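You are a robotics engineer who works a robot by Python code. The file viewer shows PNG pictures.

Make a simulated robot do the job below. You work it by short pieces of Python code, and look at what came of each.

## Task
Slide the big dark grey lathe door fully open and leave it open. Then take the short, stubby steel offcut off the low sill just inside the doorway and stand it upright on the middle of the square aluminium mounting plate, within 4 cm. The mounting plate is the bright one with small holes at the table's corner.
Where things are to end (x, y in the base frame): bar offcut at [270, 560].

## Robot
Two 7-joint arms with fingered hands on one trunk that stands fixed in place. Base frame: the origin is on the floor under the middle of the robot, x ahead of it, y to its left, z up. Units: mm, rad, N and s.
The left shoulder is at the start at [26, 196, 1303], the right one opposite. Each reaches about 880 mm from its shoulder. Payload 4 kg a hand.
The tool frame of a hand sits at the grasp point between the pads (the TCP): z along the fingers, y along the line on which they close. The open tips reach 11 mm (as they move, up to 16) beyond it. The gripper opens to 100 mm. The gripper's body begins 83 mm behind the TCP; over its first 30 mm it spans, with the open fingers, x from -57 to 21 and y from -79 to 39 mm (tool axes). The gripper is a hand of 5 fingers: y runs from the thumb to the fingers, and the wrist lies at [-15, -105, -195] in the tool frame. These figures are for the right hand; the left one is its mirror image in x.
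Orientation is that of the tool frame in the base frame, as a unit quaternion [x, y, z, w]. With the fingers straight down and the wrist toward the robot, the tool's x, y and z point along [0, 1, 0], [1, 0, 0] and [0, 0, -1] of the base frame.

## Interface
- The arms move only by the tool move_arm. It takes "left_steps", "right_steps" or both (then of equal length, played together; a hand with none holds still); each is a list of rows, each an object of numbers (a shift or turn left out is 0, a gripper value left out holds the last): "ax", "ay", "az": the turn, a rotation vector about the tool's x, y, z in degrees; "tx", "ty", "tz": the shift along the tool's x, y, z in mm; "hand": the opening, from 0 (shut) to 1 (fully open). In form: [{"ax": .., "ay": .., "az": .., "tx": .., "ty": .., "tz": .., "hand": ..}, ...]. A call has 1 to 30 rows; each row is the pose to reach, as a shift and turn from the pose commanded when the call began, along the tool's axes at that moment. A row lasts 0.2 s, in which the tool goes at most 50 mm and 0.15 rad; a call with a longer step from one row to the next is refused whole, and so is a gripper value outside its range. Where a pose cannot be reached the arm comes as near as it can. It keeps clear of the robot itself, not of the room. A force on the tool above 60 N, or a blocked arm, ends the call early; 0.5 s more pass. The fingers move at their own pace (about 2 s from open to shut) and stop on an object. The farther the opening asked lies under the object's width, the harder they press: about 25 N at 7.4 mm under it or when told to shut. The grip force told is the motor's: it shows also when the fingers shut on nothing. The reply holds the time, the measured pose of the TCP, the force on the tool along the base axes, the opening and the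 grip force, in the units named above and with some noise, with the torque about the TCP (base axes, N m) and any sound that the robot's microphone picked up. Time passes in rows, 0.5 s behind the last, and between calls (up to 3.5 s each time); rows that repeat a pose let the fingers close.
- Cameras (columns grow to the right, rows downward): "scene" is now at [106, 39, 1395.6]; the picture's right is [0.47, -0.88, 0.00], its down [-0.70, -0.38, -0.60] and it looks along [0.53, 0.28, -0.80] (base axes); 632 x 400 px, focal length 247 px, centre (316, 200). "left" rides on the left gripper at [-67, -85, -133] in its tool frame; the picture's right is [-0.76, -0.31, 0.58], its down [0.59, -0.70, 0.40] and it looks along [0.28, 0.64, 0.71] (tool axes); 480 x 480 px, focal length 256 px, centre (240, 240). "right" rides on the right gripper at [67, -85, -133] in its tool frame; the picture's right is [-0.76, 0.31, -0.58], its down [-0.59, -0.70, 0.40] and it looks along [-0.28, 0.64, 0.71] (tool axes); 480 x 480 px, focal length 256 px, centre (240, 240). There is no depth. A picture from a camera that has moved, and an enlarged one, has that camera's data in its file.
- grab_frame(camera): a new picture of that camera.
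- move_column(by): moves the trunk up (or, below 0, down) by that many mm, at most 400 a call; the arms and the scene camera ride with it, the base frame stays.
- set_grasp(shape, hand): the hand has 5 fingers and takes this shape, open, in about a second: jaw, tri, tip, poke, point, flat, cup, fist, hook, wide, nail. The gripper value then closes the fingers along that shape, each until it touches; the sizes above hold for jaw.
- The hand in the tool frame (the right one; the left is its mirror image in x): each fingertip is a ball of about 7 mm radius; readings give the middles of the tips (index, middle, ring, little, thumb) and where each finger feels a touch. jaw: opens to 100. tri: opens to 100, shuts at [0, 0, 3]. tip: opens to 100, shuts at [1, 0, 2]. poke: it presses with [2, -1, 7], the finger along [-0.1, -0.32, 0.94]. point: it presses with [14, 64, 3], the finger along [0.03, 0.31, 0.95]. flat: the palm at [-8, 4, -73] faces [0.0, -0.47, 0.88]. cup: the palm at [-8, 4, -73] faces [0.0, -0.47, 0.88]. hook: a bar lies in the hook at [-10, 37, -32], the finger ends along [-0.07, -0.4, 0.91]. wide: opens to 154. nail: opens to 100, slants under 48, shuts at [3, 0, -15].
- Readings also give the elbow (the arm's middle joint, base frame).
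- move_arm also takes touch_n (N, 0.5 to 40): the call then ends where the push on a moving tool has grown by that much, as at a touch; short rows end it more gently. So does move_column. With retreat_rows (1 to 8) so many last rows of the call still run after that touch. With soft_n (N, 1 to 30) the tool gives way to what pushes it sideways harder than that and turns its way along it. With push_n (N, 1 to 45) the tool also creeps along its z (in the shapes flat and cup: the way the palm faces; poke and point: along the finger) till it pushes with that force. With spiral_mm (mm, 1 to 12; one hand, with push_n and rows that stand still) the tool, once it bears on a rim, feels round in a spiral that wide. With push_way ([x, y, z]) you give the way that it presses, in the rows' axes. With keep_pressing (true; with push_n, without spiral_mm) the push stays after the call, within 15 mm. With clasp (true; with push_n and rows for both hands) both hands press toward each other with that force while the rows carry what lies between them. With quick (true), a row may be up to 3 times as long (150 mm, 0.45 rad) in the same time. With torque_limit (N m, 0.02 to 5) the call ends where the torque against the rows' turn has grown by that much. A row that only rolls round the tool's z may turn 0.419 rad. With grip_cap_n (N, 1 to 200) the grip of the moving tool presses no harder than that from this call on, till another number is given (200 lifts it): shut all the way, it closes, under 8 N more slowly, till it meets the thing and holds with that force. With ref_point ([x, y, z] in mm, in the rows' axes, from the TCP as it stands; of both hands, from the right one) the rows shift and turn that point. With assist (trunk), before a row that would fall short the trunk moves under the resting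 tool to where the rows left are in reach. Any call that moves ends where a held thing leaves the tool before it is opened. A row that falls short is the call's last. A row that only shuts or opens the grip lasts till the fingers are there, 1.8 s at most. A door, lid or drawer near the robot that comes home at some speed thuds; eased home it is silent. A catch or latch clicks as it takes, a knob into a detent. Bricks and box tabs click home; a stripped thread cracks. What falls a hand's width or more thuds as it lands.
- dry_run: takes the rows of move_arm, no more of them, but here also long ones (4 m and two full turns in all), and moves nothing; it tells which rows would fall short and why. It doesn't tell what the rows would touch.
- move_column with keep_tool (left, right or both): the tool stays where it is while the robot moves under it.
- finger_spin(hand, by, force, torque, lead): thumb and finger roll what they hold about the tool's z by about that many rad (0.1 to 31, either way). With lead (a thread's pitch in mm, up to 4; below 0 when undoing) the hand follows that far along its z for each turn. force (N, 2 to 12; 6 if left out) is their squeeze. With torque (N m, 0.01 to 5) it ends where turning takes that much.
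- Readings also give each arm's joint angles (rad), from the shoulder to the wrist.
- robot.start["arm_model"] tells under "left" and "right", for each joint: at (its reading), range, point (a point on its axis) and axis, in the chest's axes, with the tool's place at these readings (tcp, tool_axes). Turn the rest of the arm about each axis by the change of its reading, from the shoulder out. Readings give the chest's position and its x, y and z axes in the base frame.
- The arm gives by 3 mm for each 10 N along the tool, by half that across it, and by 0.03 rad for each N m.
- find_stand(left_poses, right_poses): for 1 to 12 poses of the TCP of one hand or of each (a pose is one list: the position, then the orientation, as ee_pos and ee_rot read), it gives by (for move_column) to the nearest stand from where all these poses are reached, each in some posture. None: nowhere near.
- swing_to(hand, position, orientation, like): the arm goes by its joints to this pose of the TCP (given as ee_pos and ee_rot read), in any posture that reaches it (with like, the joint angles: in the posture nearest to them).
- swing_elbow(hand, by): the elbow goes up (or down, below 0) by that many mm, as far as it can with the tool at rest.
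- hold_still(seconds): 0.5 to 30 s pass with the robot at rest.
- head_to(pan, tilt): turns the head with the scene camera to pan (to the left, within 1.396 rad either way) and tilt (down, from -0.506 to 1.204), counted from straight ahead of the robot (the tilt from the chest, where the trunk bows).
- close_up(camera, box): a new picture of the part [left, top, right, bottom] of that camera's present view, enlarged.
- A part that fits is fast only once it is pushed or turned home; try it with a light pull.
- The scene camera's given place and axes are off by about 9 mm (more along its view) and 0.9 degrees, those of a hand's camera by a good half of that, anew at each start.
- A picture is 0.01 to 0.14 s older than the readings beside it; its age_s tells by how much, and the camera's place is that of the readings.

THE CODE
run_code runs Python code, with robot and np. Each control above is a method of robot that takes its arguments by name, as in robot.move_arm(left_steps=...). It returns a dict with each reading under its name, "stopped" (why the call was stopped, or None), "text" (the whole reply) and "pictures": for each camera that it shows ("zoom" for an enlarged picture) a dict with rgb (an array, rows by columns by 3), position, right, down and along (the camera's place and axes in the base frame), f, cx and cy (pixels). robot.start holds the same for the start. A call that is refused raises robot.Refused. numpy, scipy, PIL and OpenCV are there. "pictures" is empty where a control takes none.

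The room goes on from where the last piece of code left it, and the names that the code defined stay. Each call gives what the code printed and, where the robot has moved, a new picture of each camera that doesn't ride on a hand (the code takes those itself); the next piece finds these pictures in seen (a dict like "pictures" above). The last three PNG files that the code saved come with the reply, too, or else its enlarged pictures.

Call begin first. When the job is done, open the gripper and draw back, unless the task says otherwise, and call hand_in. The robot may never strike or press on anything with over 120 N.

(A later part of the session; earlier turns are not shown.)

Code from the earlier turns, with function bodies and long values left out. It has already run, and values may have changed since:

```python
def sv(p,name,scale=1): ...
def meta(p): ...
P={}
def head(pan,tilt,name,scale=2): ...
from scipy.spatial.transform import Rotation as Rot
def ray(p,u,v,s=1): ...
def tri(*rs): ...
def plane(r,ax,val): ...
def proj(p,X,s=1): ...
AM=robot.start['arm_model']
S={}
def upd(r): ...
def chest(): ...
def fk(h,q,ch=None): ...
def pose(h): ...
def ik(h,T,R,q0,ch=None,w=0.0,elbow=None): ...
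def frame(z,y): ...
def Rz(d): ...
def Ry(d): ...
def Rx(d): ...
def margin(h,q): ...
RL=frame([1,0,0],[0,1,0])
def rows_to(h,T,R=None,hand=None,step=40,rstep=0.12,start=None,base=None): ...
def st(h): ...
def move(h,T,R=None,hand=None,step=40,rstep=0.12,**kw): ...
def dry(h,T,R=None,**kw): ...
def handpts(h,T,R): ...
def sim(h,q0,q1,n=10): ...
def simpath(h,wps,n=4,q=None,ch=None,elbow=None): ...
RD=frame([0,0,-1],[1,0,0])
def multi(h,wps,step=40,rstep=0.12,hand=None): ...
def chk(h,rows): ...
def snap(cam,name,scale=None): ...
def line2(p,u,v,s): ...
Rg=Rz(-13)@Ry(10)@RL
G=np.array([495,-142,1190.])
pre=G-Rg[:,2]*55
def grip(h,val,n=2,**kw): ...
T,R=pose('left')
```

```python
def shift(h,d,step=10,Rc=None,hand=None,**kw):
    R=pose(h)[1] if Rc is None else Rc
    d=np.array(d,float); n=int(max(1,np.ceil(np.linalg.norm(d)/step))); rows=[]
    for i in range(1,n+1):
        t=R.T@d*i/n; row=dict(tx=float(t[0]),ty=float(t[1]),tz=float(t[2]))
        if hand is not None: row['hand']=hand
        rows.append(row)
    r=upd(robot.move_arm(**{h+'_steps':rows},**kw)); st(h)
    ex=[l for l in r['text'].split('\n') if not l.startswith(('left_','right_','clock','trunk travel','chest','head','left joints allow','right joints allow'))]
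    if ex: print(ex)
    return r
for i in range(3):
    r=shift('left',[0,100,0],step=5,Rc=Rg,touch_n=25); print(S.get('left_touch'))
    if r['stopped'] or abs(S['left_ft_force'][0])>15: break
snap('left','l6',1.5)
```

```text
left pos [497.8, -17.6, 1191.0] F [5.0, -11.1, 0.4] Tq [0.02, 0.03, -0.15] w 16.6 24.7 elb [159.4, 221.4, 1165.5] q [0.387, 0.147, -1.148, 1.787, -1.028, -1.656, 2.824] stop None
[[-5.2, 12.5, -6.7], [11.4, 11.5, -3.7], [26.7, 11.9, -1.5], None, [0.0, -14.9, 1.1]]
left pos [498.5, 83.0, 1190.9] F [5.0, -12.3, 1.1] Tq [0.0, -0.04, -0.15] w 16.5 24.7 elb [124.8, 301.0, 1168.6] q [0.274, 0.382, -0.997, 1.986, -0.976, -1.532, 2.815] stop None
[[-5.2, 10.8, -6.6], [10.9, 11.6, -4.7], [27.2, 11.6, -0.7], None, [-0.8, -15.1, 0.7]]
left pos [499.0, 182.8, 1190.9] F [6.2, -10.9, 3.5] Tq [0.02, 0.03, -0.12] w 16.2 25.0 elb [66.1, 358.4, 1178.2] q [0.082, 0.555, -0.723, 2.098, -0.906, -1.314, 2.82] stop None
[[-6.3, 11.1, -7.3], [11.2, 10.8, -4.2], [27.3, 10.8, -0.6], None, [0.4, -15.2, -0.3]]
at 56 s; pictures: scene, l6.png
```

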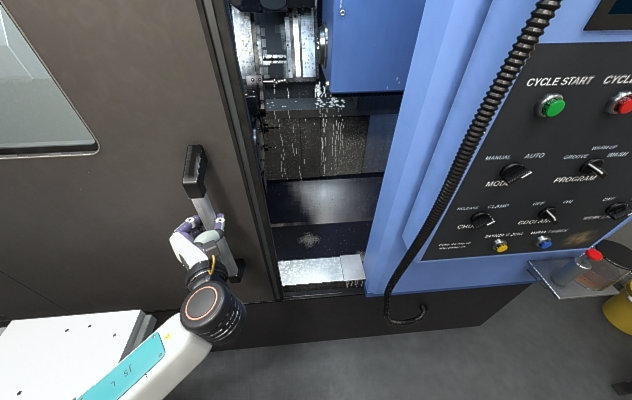

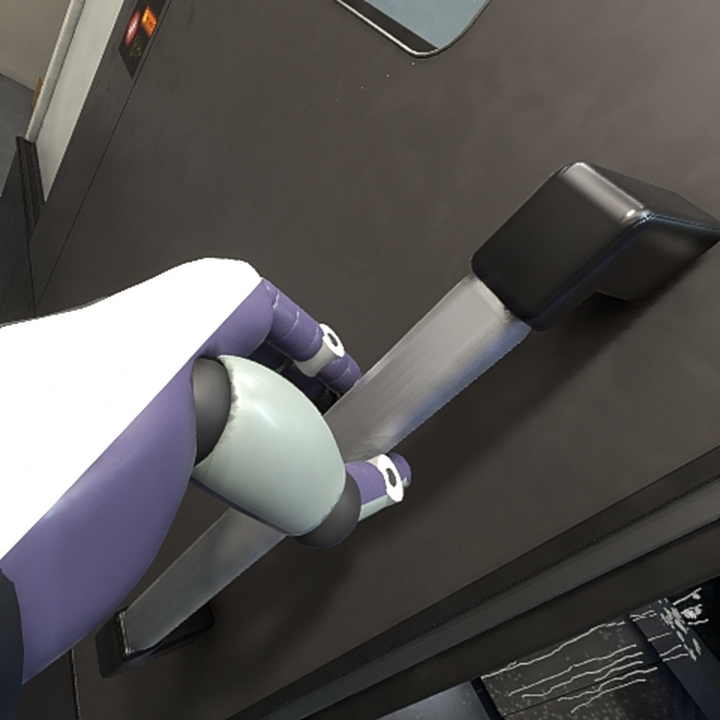

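```python
for i in range(3):
    r=shift('left',[1,100,0],step=5,Rc=Rg,touch_n=18); print(S.get('left_touch'))
    if r['stopped'] or abs(S['left_ft_force'][0])>15: break
snap('left','l7',1.5)
head(0.35,0.85,'s9')
```

```text
left pos [498.4, 281.9, 1189.6] F [5.2, -10.8, 2.7] Tq [0.04, -0.01, -0.1] w 16.2 25.5 elb [-6.5, 349.5, 1169.0] q [-0.187, 0.48, -0.229, 2.115, -0.803, -0.911, 2.663] stop None
[[-5.8, 10.7, -7.1], [11.1, 10.8, -3.8], [28.5, 10.8, -2.2], None, [0.0, -15.1, -0.8]]
left pos [499.4, 380.3, 1189.8] F [3.1, -11.3, 1.7] Tq [0.03, 0.02, -0.08] w 16.2 25.1 elb [-32.4, 360.6, 1180.1] q [-0.271, 0.501, 0.073, 2.035, -0.59, -0.649, 2.562] stop None
[[-5.9, 11.0, -7.9], [10.6, 10.7, -4.8], [28.3, 11.6, -1.9], None, [-0.1, -14.7, -0.1]]
left pos [500.7, 483.3, 1189.9] F [1.6, -10.8, 1.7] Tq [0.02, 0.0, -0.09] w 16.6 25.3 elb [-30.7, 404.4, 1208.3] q [-0.297, 0.625, 0.243, 1.862, -0.41, -0.45, 2.557] stop None
[[-5.0, 11.9, -8.7], [10.7, 11.4, -5.1], [27.9, 10.9, -3.1], None, [0.7, -15.7, -1.0]]
s9 {'position': array([ 109.4,   27.2, 1576.7]), 'right': array([ 0.34, -0.94, -0.  ]), 'down': array([-0.71, -0.26, -0.66]), 'along': array([ 0.62,  0.23, -0.75]), 'f': 247.1, 'cx': 316.0, 'cy': 200.0, 'age_s': 0.028}
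at 72 s; pictures: scene, l7.png, s9.png
```

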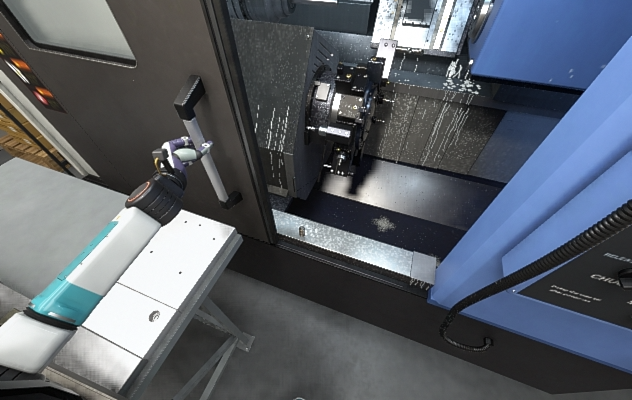

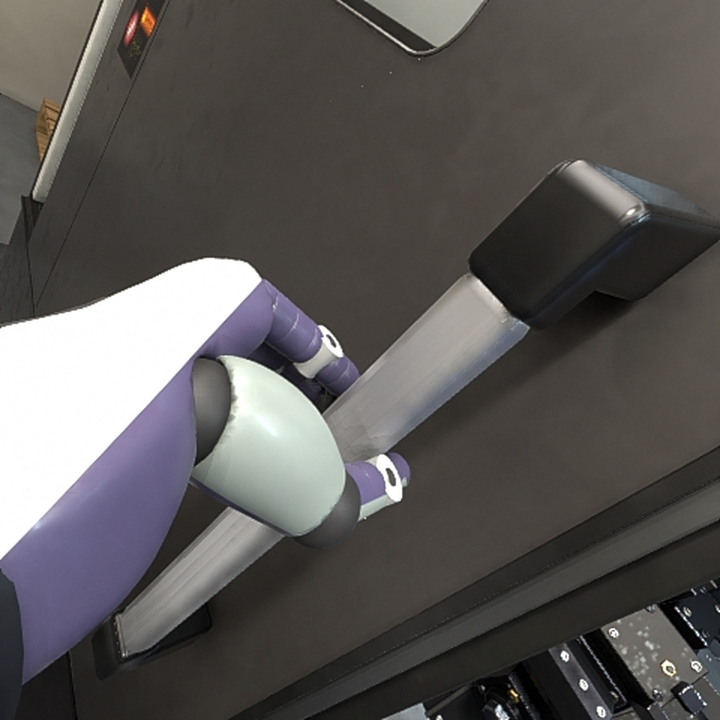

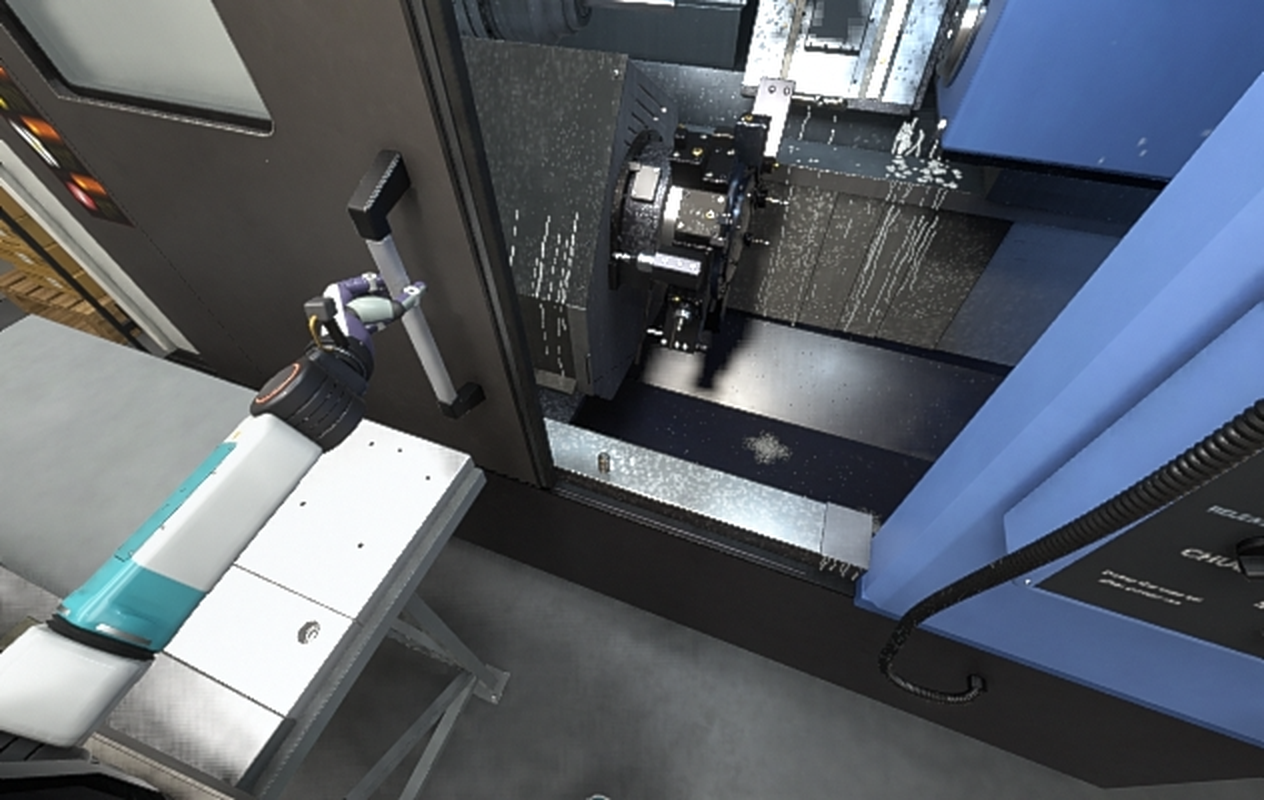

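```python
for i in range(3):
    r=shift('left',[0.5,60,0],step=3,Rc=Rg,touch_n=16); print(S.get('left_touch'))
    if r['stopped'] or abs(S['left_ft_force'][0])>15 or abs(S['left_ft_force'][1])>20: break
snap('left','l8',1.5); snap('scene','s10')
```

```text
left pos [500.3, 541.4, 1189.9] F [2.4, -11.2, 2.1] Tq [0.02, -0.01, -0.1] w 16.4 25.1 elb [-27.5, 422.2, 1220.7] q [-0.288, 0.695, 0.311, 1.717, -0.305, -0.319, 2.527] stop None
[[-6.3, 10.5, -8.7], [11.3, 9.4, -6.0], [28.9, 11.5, -2.9], None, [0.2, -16.3, -1.6]]
left pos [501.3, 602.1, 1190.7] F [0.3, -10.7, 0.6] Tq [0.05, -0.05, -0.07] w 15.8 25.3 elb [-12.0, 445.1, 1241.3] q [-0.26, 0.784, 0.332, 1.536, -0.225, -0.182, 2.529] stop None
[[-6.1, 10.1, -10.3], [12.1, 10.8, -7.9], [28.1, 9.9, -4.6], None, [-0.1, -16.1, -1.8]]
left pos [501.3, 660.8, 1190.1] F [0.4, -12.1, 2.1] Tq [0.02, -0.08, -0.05] w 16.4 25.3 elb [4.6, 466.1, 1265.1] q [-0.195, 0.878, 0.304, 1.318, -0.157, -0.03, 2.532] stop None
[[-6.9, 9.7, -9.4], [12.3, 9.4, -7.2], [27.3, 9.9, -4.5], None, [-0.1, -15.5, -3.7]]
at 86 s; pictures: scene, l8.png, s10.png
```

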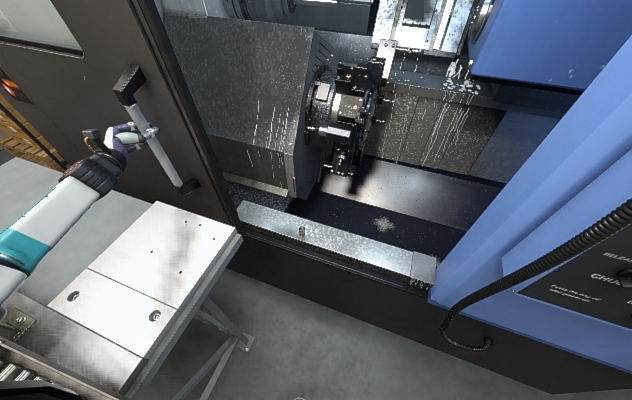

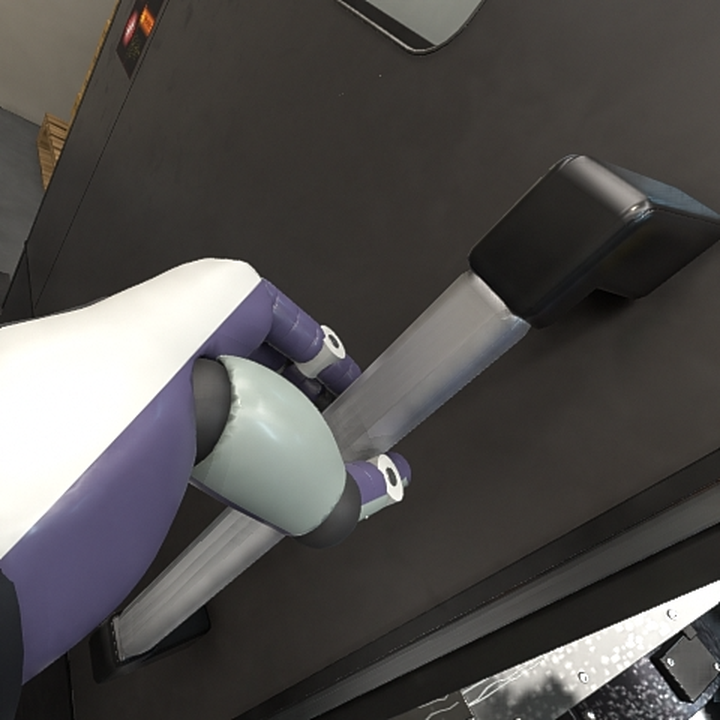

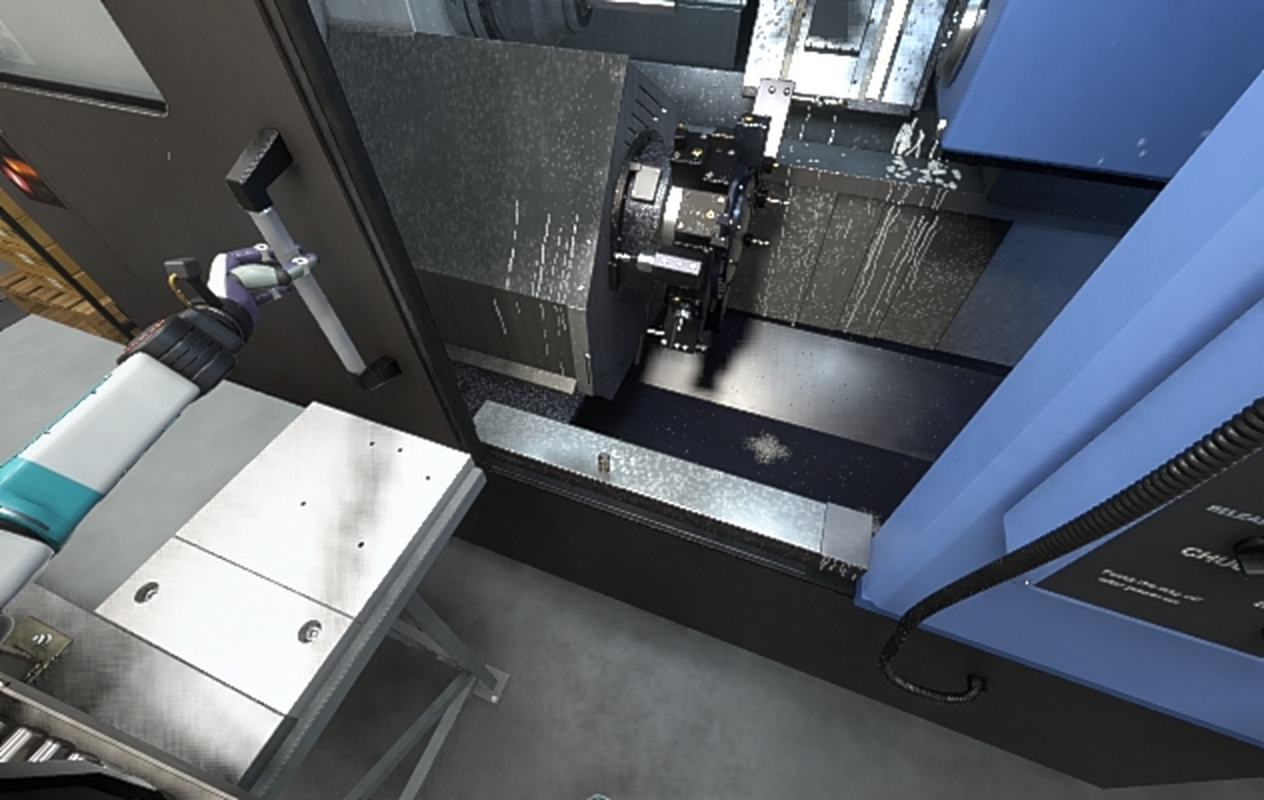

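```python
for i in range(3):
    r=shift('left',[0,45,0],step=3,Rc=Rg,touch_n=16); print(S.get('left_touch'))
    if r['stopped'] or abs(S['left_ft_force'][0])>15 or abs(S['left_ft_force'][1])>20 or 'short' in r['text']: break
snap('left','l9',1.5); snap('scene','s11')
```

```text
left pos [502.0, 681.5, 1190.7] F [-0.6, -9.3, 1.6] Tq [0.01, -0.03, 0.02] w 16.4 24.9 elb [18.7, 468.0, 1267.3] q [-0.148, 0.909, 0.271, 1.215, -0.129, 0.044, 2.522] stop stopped in row 12 (left hand): the force on the tool changed by as much as was asked; the commanded pose now lies on the row's line, as far along as the tool got
["stopped in row 12 (left hand): the force on the tool changed by as much as was asked; the commanded pose now lies on the row's line, as far along as the tool got"]
[[-7.3, 9.8, -11.0], [12.7, 9.8, -7.8], [27.8, 10.0, -6.2], None, [-0.4, -16.8, -4.4]]
at 89 s; pictures: scene, l9.png, s11.png
```

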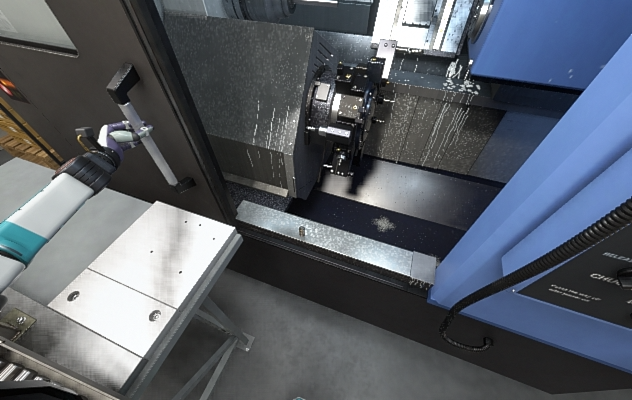

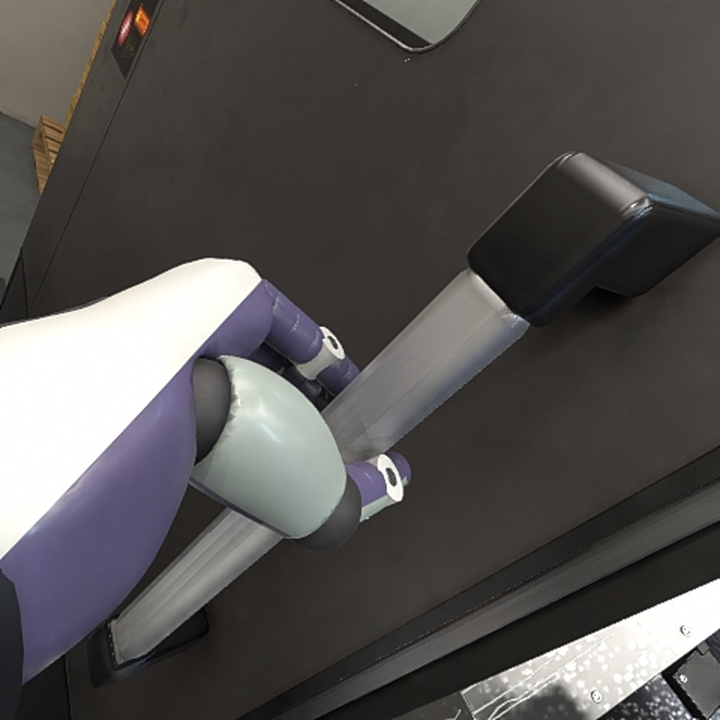

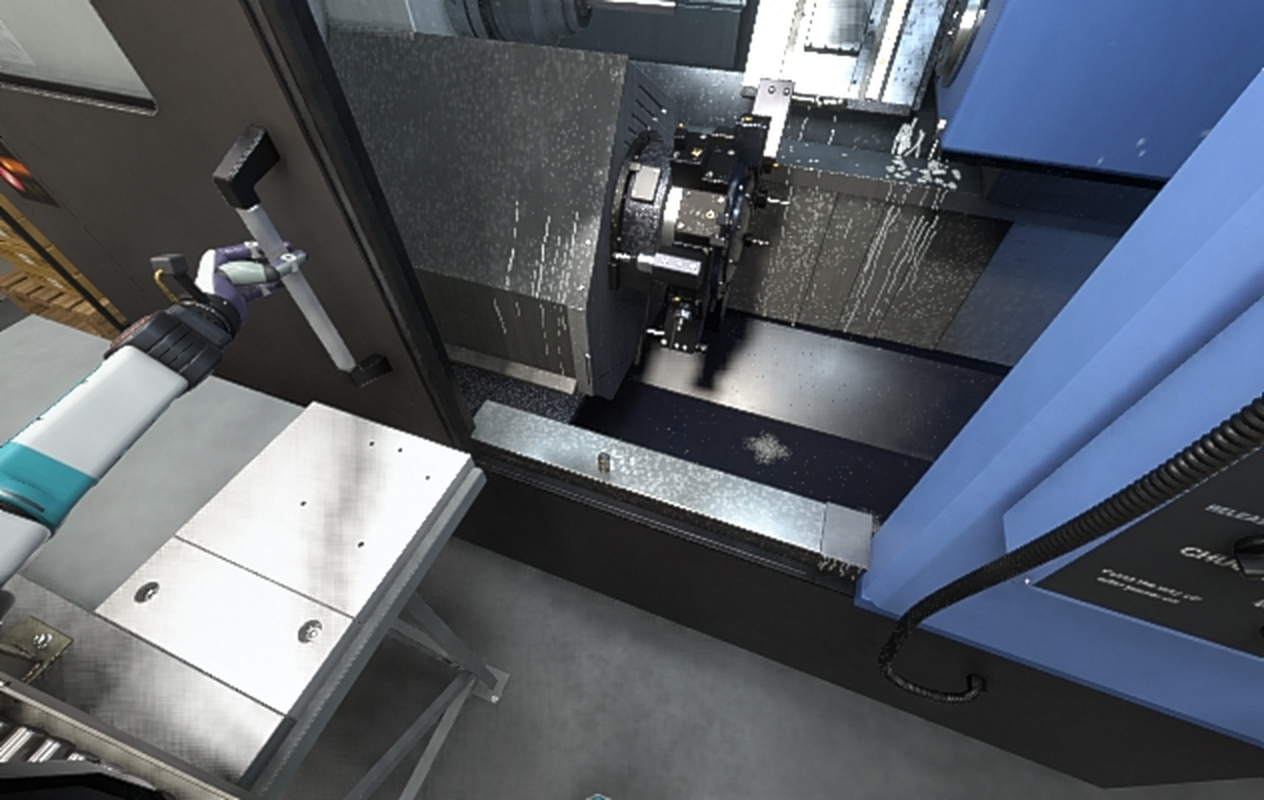

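```python
r=shift('left',[0,8,0],step=1,Rc=Rg,touch_n=20); print(S.get('left_touch'))
r=upd(robot.hold_still(seconds=0.5)); st('left'); print(S['left_mean force'])
snap('scene','s12')
```

```text
left pos [502.5, 685.0, 1189.8] F [-0.6, -22.0, 0.7] Tq [0.02, 0.01, 0.09] w 15.1 24.8 elb [22.2, 474.9, 1271.1] q [-0.143, 0.916, 0.262, 1.201, -0.124, 0.047, 2.522] stop None
[[-7.1, 8.1, -10.3], [10.8, 8.1, -7.7], [28.1, 8.6, -4.7], None, [-0.7, -19.5, -3.4]]
left pos [502.5, 685.0, 1189.8] F [-0.8, -22.3, 1.3] Tq [0.01, -0.05, 0.05] w 15.1 25.2 elb [22.2, 474.9, 1271.1] q [-0.143, 0.916, 0.262, 1.203, -0.124, 0.045, 2.522] stop None
[-1.18, -22.23, 0.98]
at 91 s; pictures: scene, s12.png
```

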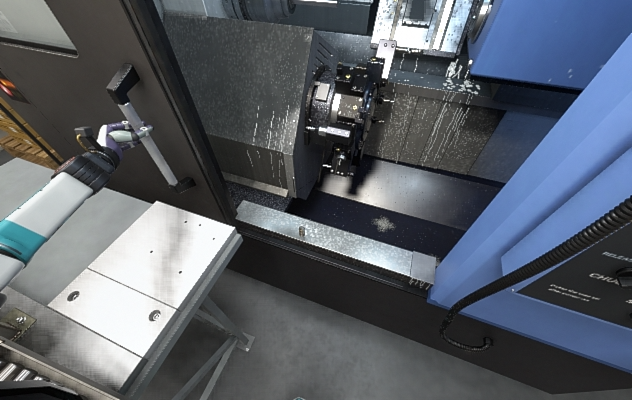

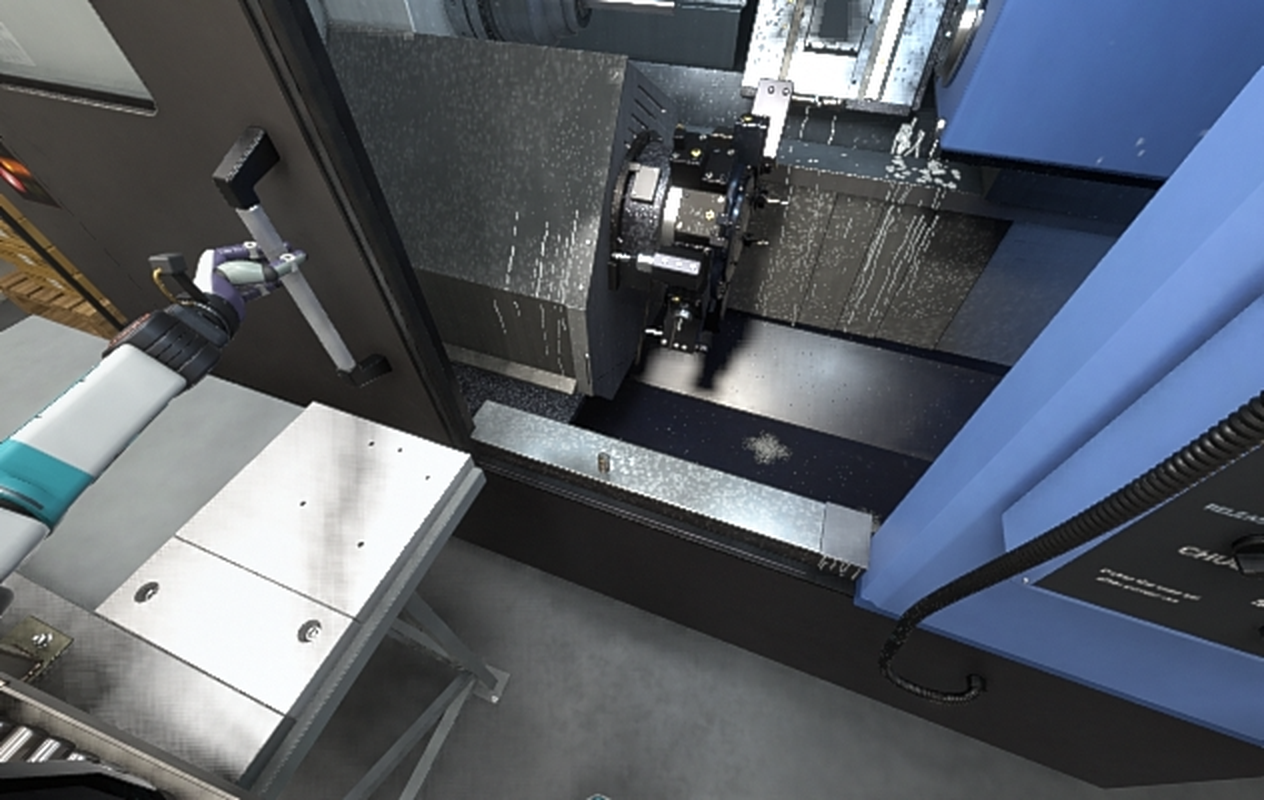

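```python
r=shift('left',[0,-11,0],step=2,Rc=Rg)
grip('left',0.8,3)
r=shift('left',-Rg[:,2]*85,step=10,Rc=Rg,touch_n=6)
snap('scene','s13')
def zoom(cam,box,name,scale=1):
    p=robot.close_up(camera=cam,box=box)['pictures']['zoom']; P[name]=p; sv(p,name+'.png',scale); return p
zoom('scene',[250,198,355,264],'z2',2)
```

```text
left pos [502.7, 679.4, 1188.8] F [2.6, -7.7, 3.1] Tq [0.1, -0.01, -0.03] w 16.0 24.4 elb [19.1, 471.1, 1271.6] q [-0.159, 0.906, 0.279, 1.236, -0.124, 0.019, 2.512] stop None
clock: 96.0
left_ee_pos: [502.5, 680.3, 1189.0]
left_ee_rot: [0.093, 0.759, -0.073, 0.641]
left_ft_force: [0.2, -0.5, 0.0]
left_mean force: [0.12, -0.07, 0.34]
left_ft_torque: [0.0, 0.01, 0.05]
left_gripper_width: 73.8
left_finger_force: 0.1
left_shape: jaw
left_fingertips: [[-6.0, 46.7, 2.7], [10.7, 46.5, 3.7], [28.3, 47.3, 0.9], [43.5, 46.9, -16.5], [0.4, -47.7, 3.0]]
left_joint angles: [-0.159, 0.901, 0.281, 1.241, -0.126, 0.021, 2.505]
left_elbow: [17.2, 471.6, 1269.2]
left joints allow a turn about the tool's z of: [1.047, -0.698]
left pos [418.0, 705.2, 1202.7] F [0.2, 0.0, 0.0] Tq [0.0, 0.0, 0.01] w 73.8 0.1 elb [-56.1, 475.5, 1293.7] q [-0.518, 0.915, 0.541, 1.368, -0.04, 0.077, 2.531] stop None
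at 100 s; pictures: scene, s13.png, z2.png
```

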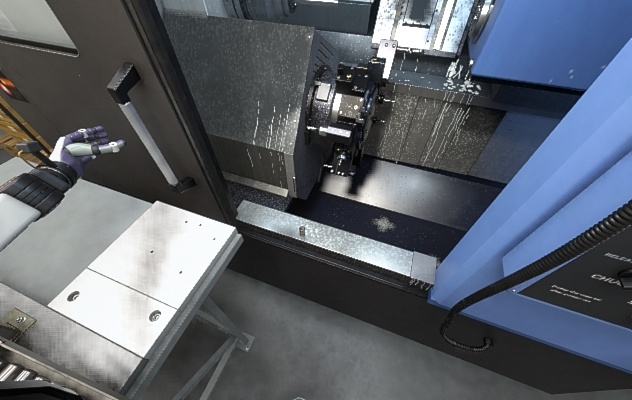

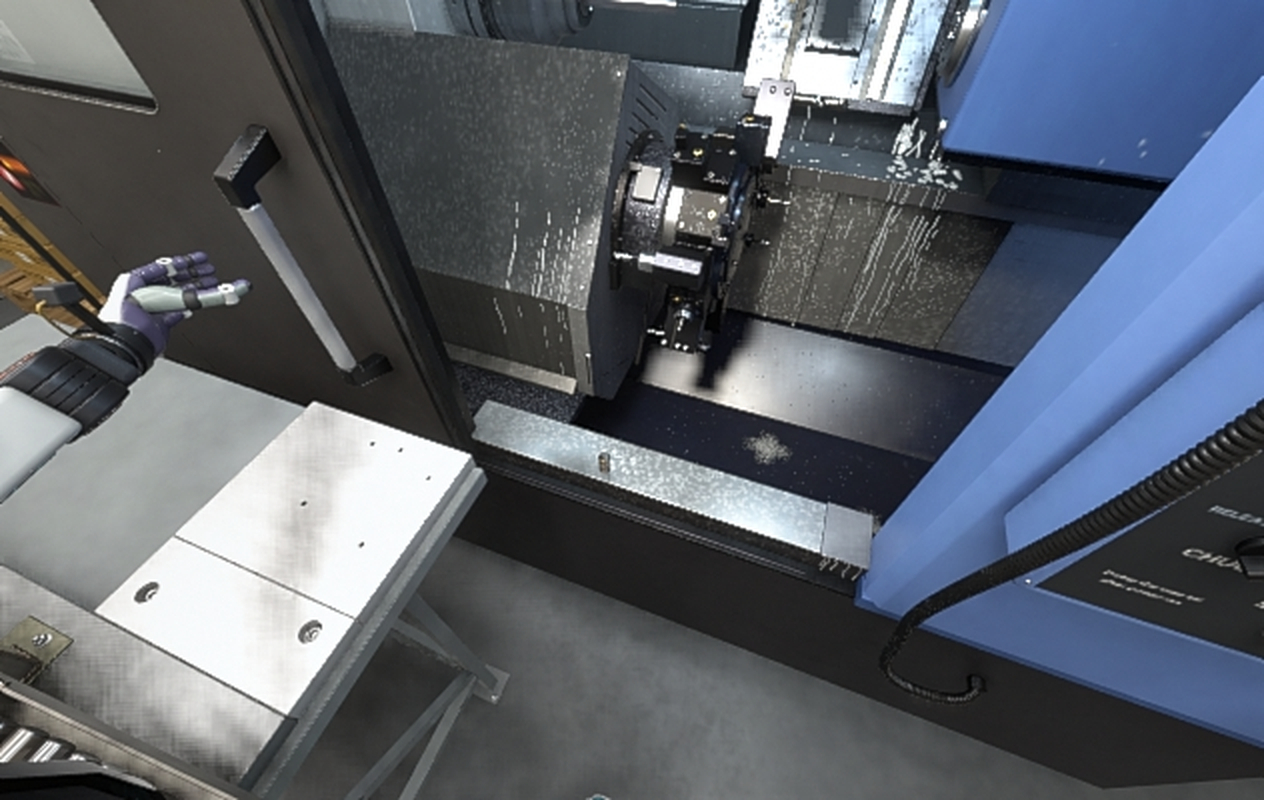

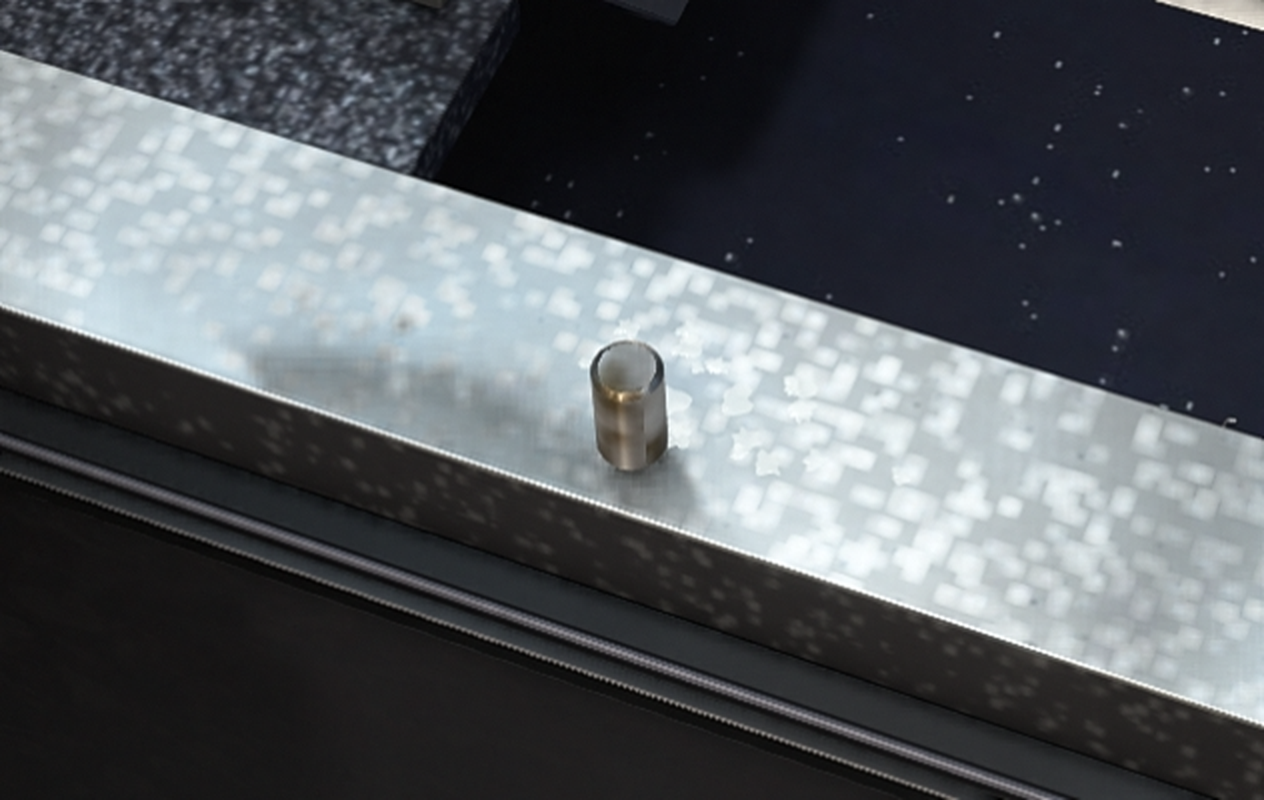

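```python
for z in(700,740,780): print(plane(ray(P['z2'],632,442,2),2,z))
rows=multi('left',[([415,560,1210],Rg),([450,280,1120],RD)])
chk('left',rows); print(robot.dry_run(left_steps=rows)['text'])
T0,R0=pose('left')
for r in rows:
    T=T0+R0@np.array([r['tx'],r['ty'],r['tz']]); R=R0@Rot.from_rotvec(np.radians([r['ax'],r['ay'],r['az']])).as_matrix()
    hp=handpts('left',T,R); print(T.round(),hp.min(0).round(),hp.max(0).round())
```

```text
[628.7  279.92 700.  ]
[604.95 268.51 740.  ]
[581.2  257.09 780.  ]
n 20 max x 517.0 min z 1101.0183706337364
every row is in reach
left fingertips at the last pose, as now bent (base frame): [[498.0, 274.0, 1117.0], [498.0, 291.0, 1115.0], [498.0, 308.0, 1118.0], [498.0, 323.0, 1137.0], [403.0, 280.0, 1116.0]]
[ 417.  669. 1205.] [ 281.  599. 1145.] [ 447.  750. 1316.]
[ 416.  633. 1206.] [ 280.  563. 1147.] [ 446.  713. 1318.]
[ 416.  596. 1208.] [ 280.  527. 1149.] [ 445.  677. 1320.]
[ 415.  560. 1210.] [ 279.  490. 1151.] [ 445.  641. 1322.]
[ 417.  542. 1204.] [ 276.  472. 1142.] [ 452.  630. 1320.]
[ 419.  525. 1199.] [ 274.  454. 1133.] [ 460.  618. 1317.]
[ 422.  508. 1193.] [ 274.  436. 1126.] [ 467.  605. 1315.]
[ 424.  490. 1188.] [ 275.  419. 1120.] [ 474.  591. 1312.]
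[ 426.  472. 1182.] [ 277.  403. 1114.] [ 481.  576. 1309.]
[ 428.  455. 1176.] [ 280.  387. 1110.] [ 487.  560. 1306.]
[ 430.  437. 1171.] [ 284.  372. 1106.] [ 493.  545. 1302.]
[ 432.  420. 1165.] [ 290.  357. 1104.] [ 498.  527. 1298.]
[ 435.  402. 1159.] [ 297.  337. 1102.] [ 502.  509. 1294.]
[ 437.  385. 1154.] [ 305.  316. 1101.] [ 506.  488. 1289.]
[ 439.  368. 1148.] [ 314.  296. 1101.] [ 510.  467. 1284.]
[ 441.  350. 1142.] [ 324.  275. 1102.] [ 512.  443. 1279.]
[ 443.  332. 1137.] [ 335.  254. 1103.] [ 515.  419. 1273.]
[ 446.  315. 1131.] [ 346.  233. 1104.] [ 516.  393. 1267.]
[ 448.  297. 1126.] [ 358.  211. 1107.] [ 517.  366. 1260.]
[ 450.  280. 1120.] [ 365.  190. 1109.] [ 517.  338. 1253.]
at 100 s; pictures: scene
```

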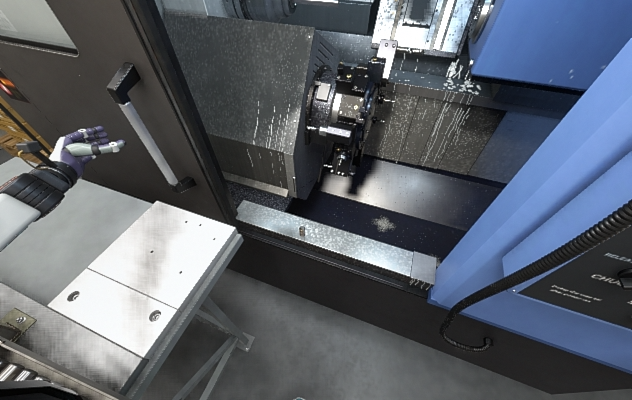

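```python
def play(h,rows,**kw):
    r=upd(robot.move_arm(**{h+'_steps':rows},**kw)); st(h)
    ex=[l for l in r['text'].split('\n') if not l.startswith(('left_','right_','clock','trunk travel','chest','head','left joints allow','right joints allow'))]
    if ex: print(ex)
    return r
play('left',rows)
snap('left','l10',2)
move('left',[470,200,1020],RD,step=30)
snap('left','l11',2); snap('scene','s14')
print(S['chest position'])
```

```text
left pos [450.6, 282.0, 1120.2] F [0.3, -0.4, 0.0] Tq [0.0, -0.06, -0.01] w 73.8 0.1 elb [238.4, 445.1, 1575.2] q [-1.016, 2.314, 0.237, 2.124, 0.29, -0.642, 2.065] stop None
left pos [458.7, 248.0, 1080.5] F [-0.3, 0.4, -0.1] Tq [-0.01, -0.01, 0.01] w 73.8 0.1 elb [296.0, 379.4, 1564.6] q [-1.155, 2.557, 0.211, 2.051, 0.131, -0.672, 2.424] stop None
['left hand out of reach, approached as far as the arm can: row 3 (row 3: joint 1, 2 at its end (1 is at the shoulder); short by 27.0 mm and 0.0 rad)', "left joints allow a turn about the tool's z of: [0.524, 0.0]"]
[0.5, 0.1, 1476.6]
at 106 s; pictures: scene, l10.png, l11.png, s14.png
```

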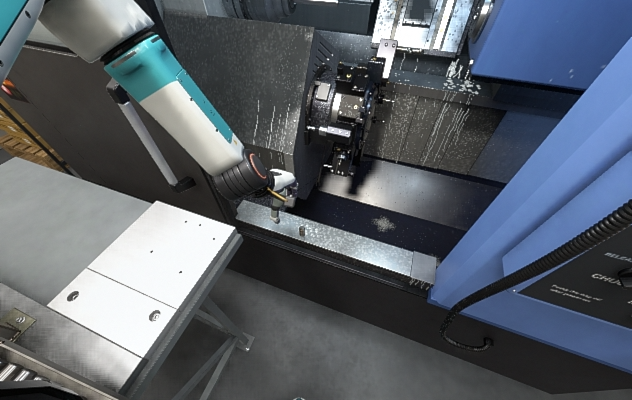

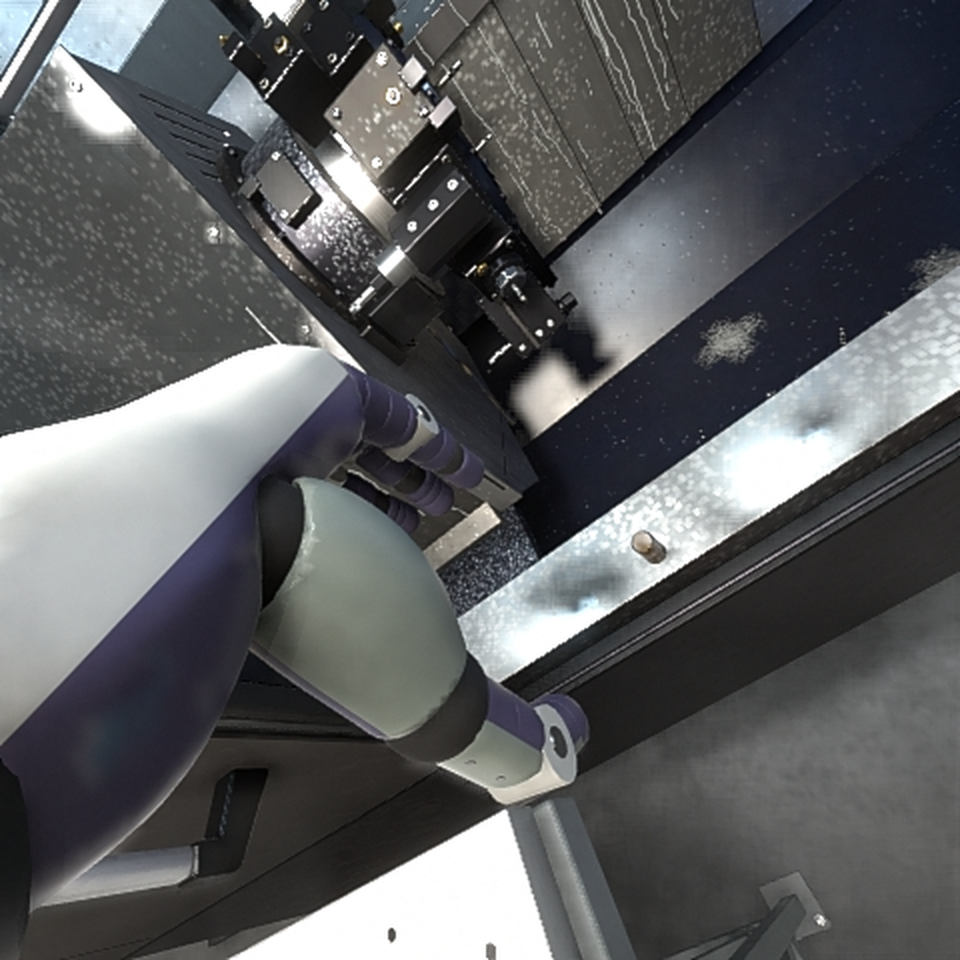

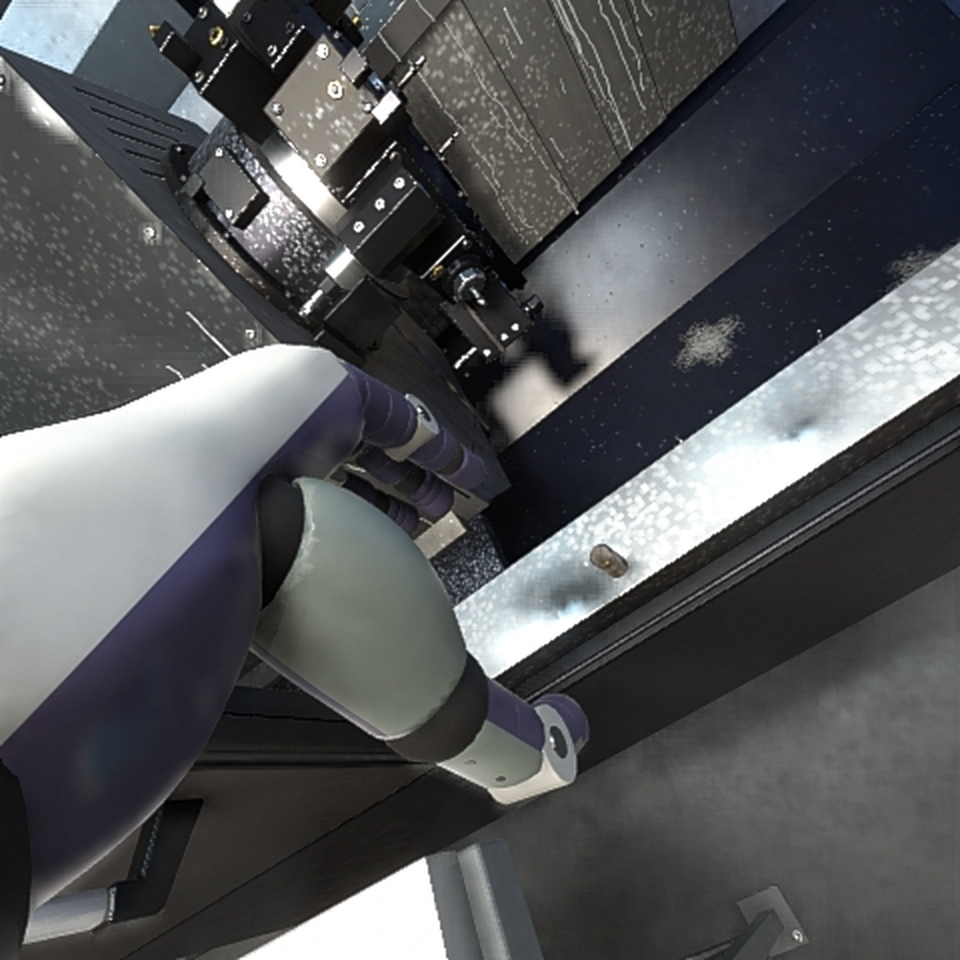

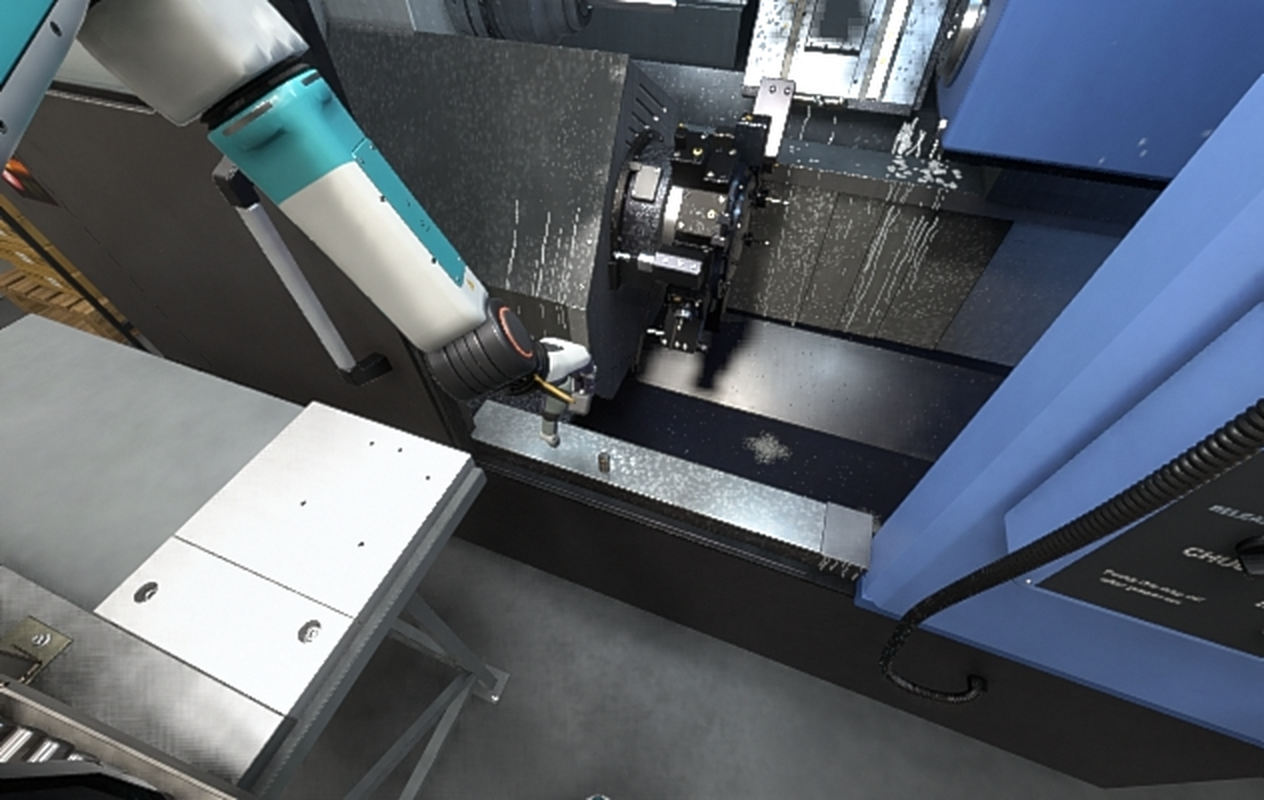

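```python
print('top',tri(ray(P['l10'],643,542,2),ray(P['l11'],601,555,2),ray(P['z2'],627,367,2)))
print('housing screw',tri(ray(P['l10'],76,87,2),ray(P['l11'],2,81,2),ray(P['s14'],616,73,2)))
print('housing low corner',tri(ray(P['l10'],523,496,2),ray(P['s14'],588,399,2)))
print('housing screw2',tri(ray(P['l10'],307,329,2),ray(P['l11'],251,335,2),ray(P['s13'],579,297,2)))
print('turret screw',tri(ray(P['l10'],393,96,2),ray(P['l11'],336,90,2),ray(P['s14'],710,214,2)))
print('turret holder',tri(ray(P['l10'],433,204,2),ray(P['l11'],380,204,2),ray(P['s14'],680,265,2)))
def nulls(h,T,R,ch=None,N=60,seed=0):
    rg=np.random.default_rng(seed); lo,hi=np.array(AM[h]['range']).T; out=[]
    for i in range(N):
        q,e,pts=ik(h,np.array(T,float),R,rg.uniform(lo,hi),ch)
        if e<1: out.append((q,pts))
    out.sort(key=lambda a:(np.sign(a[0][5]),a[1][3][2]))
    for q,pts in out: print(q,'elb',pts[3].round(),'m',round(margin(h,q),2))
    return out
o=nulls('left',*pose('left'),N=50)
```

```text
top (array([586.94, 266.02, 802.28]), [4.3, 3.2, 6.8])
housing screw (array([1123.15,  441.43, 1277.64]), [2.5, 6.5, 9.0])
housing low corner (array([760.54, 373.4 , 741.44]), [2.3, 2.3])
housing screw2 (array([ 652.96,  315.97, 1121.05]), [13.2, 9.0, 4.3])
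turret screw (array([1029.46,  201.48, 1080.91]), [1.8, 2.8, 1.1])
turret holder (array([ 957.63,  237.38, 1001.09]), [1.4, 3.7, 2.3])
[ 0.05  0.22  0.06  2.05  0.22 -1.45  0.05] elb [  65.  273. 1144.] m 0.47
[ 0.04  0.36 -0.04  2.05  0.28 -1.41  0.2 ] elb [  64.  317. 1157.] m 0.47
[ 0.05  0.47 -0.12  2.05  0.32 -1.38  0.31] elb [  66.  348. 1171.] m 0.47
[ 0.22  0.87 -0.53  2.05  0.45 -1.21  0.75] elb [  97.  449. 1256.] m 0.47
[ 0.28  0.93 -0.62  2.05  0.46 -1.18  0.82] elb [ 105.  460. 1273.] m 0.47
[ 0.35  0.98 -0.72  2.05  0.47 -1.15  0.88] elb [ 113.  470. 1289.] m 0.47
[ 0.47  1.04 -0.88  2.05  0.48 -1.1   0.98] elb [ 125.  480. 1313.] m 0.47
[ 0.57  1.08 -1.01  2.05  0.48 -1.07  1.04] elb [ 134.  486. 1329.] m 0.47
[ 0.64  1.1  -1.1   2.05  0.48 -1.05  1.09] elb [ 140.  489. 1340.] m 0.47
[ 1.32  1.11 -1.92  2.05  0.46 -0.9   1.43] elb [ 189.  492. 1423.] m 0.47
[ 1.51  1.07 -2.15  2.05  0.44 -0.86  1.55] elb [ 205.  485. 1449.] m 0.41
[ 1.6   1.04 -2.27  2.05  0.43 -0.83  1.63] elb [ 215.  480. 1463.] m 0.29
[ 1.72  0.98 -2.43  2.05  0.39 -0.8   1.74] elb [ 230.  469. 1484.] m 0.13
[ 1.72  0.97 -2.43  2.05  0.39 -0.79  1.75] elb [ 230.  469. 1485.] m 0.13
[ 1.72  0.97 -2.44  2.05  0.39 -0.79  1.75] elb [ 231.  469. 1485.] m 0.13
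[ 1.79  0.92 -2.55  2.05  0.36 -0.77  1.85] elb [ 243.  458. 1501.] m 0.02
[ 1.8   0.91 -2.56  2.05  0.36 -0.76  1.86] elb [ 244.  456. 1504.] m 0.01
[-1.15  2.57  0.2   2.05  0.13 -0.67  2.44] elb [ 298.  378. 1568.] m 0.0
[-1.15  2.57  0.2   2.05  0.13 -0.67  2.44] elb [ 298.  378. 1568.] m 0.0
[-1.15  2.57  0.2   2.05  0.13 -0.67  2.44] elb [ 298.  378. 1568.] m 0.0
[ 0.13  0.73 -0.35  2.05 -2.73  1.28 -2.55] elb [  82.  418. 1221.] m 0.13
[ 0.19  0.84 -0.47  2.05 -2.7   1.23 -2.44] elb [  92.  441. 1246.] m 0.16
[ 0.51  1.06 -0.93  2.05 -2.66  1.09 -2.14] elb [ 128.  483. 1320.] m 0.2
[ 0.56  1.08 -1.    2.05 -2.66  1.07 -2.1 ] elb [ 133.  486. 1329.] m 0.2
[ 0.64  1.1  -1.1   2.05 -2.66  1.05 -2.06] elb [ 139.  489. 1340.] m 0.21
[ 1.27  1.12 -1.85  2.05 -2.67  0.92 -1.74] elb [ 184.  493. 1416.] m 0.19
[ 1.62  1.03 -2.3   2.05 -2.72  0.83 -1.5 ] elb [ 217.  479. 1466.] m 0.14
[ 1.7   0.99 -2.41  2.05 -2.74  0.8  -1.42] elb [ 227.  471. 1481.] m 0.12
at 106 s; pictures: none, as the robot has not moved
```

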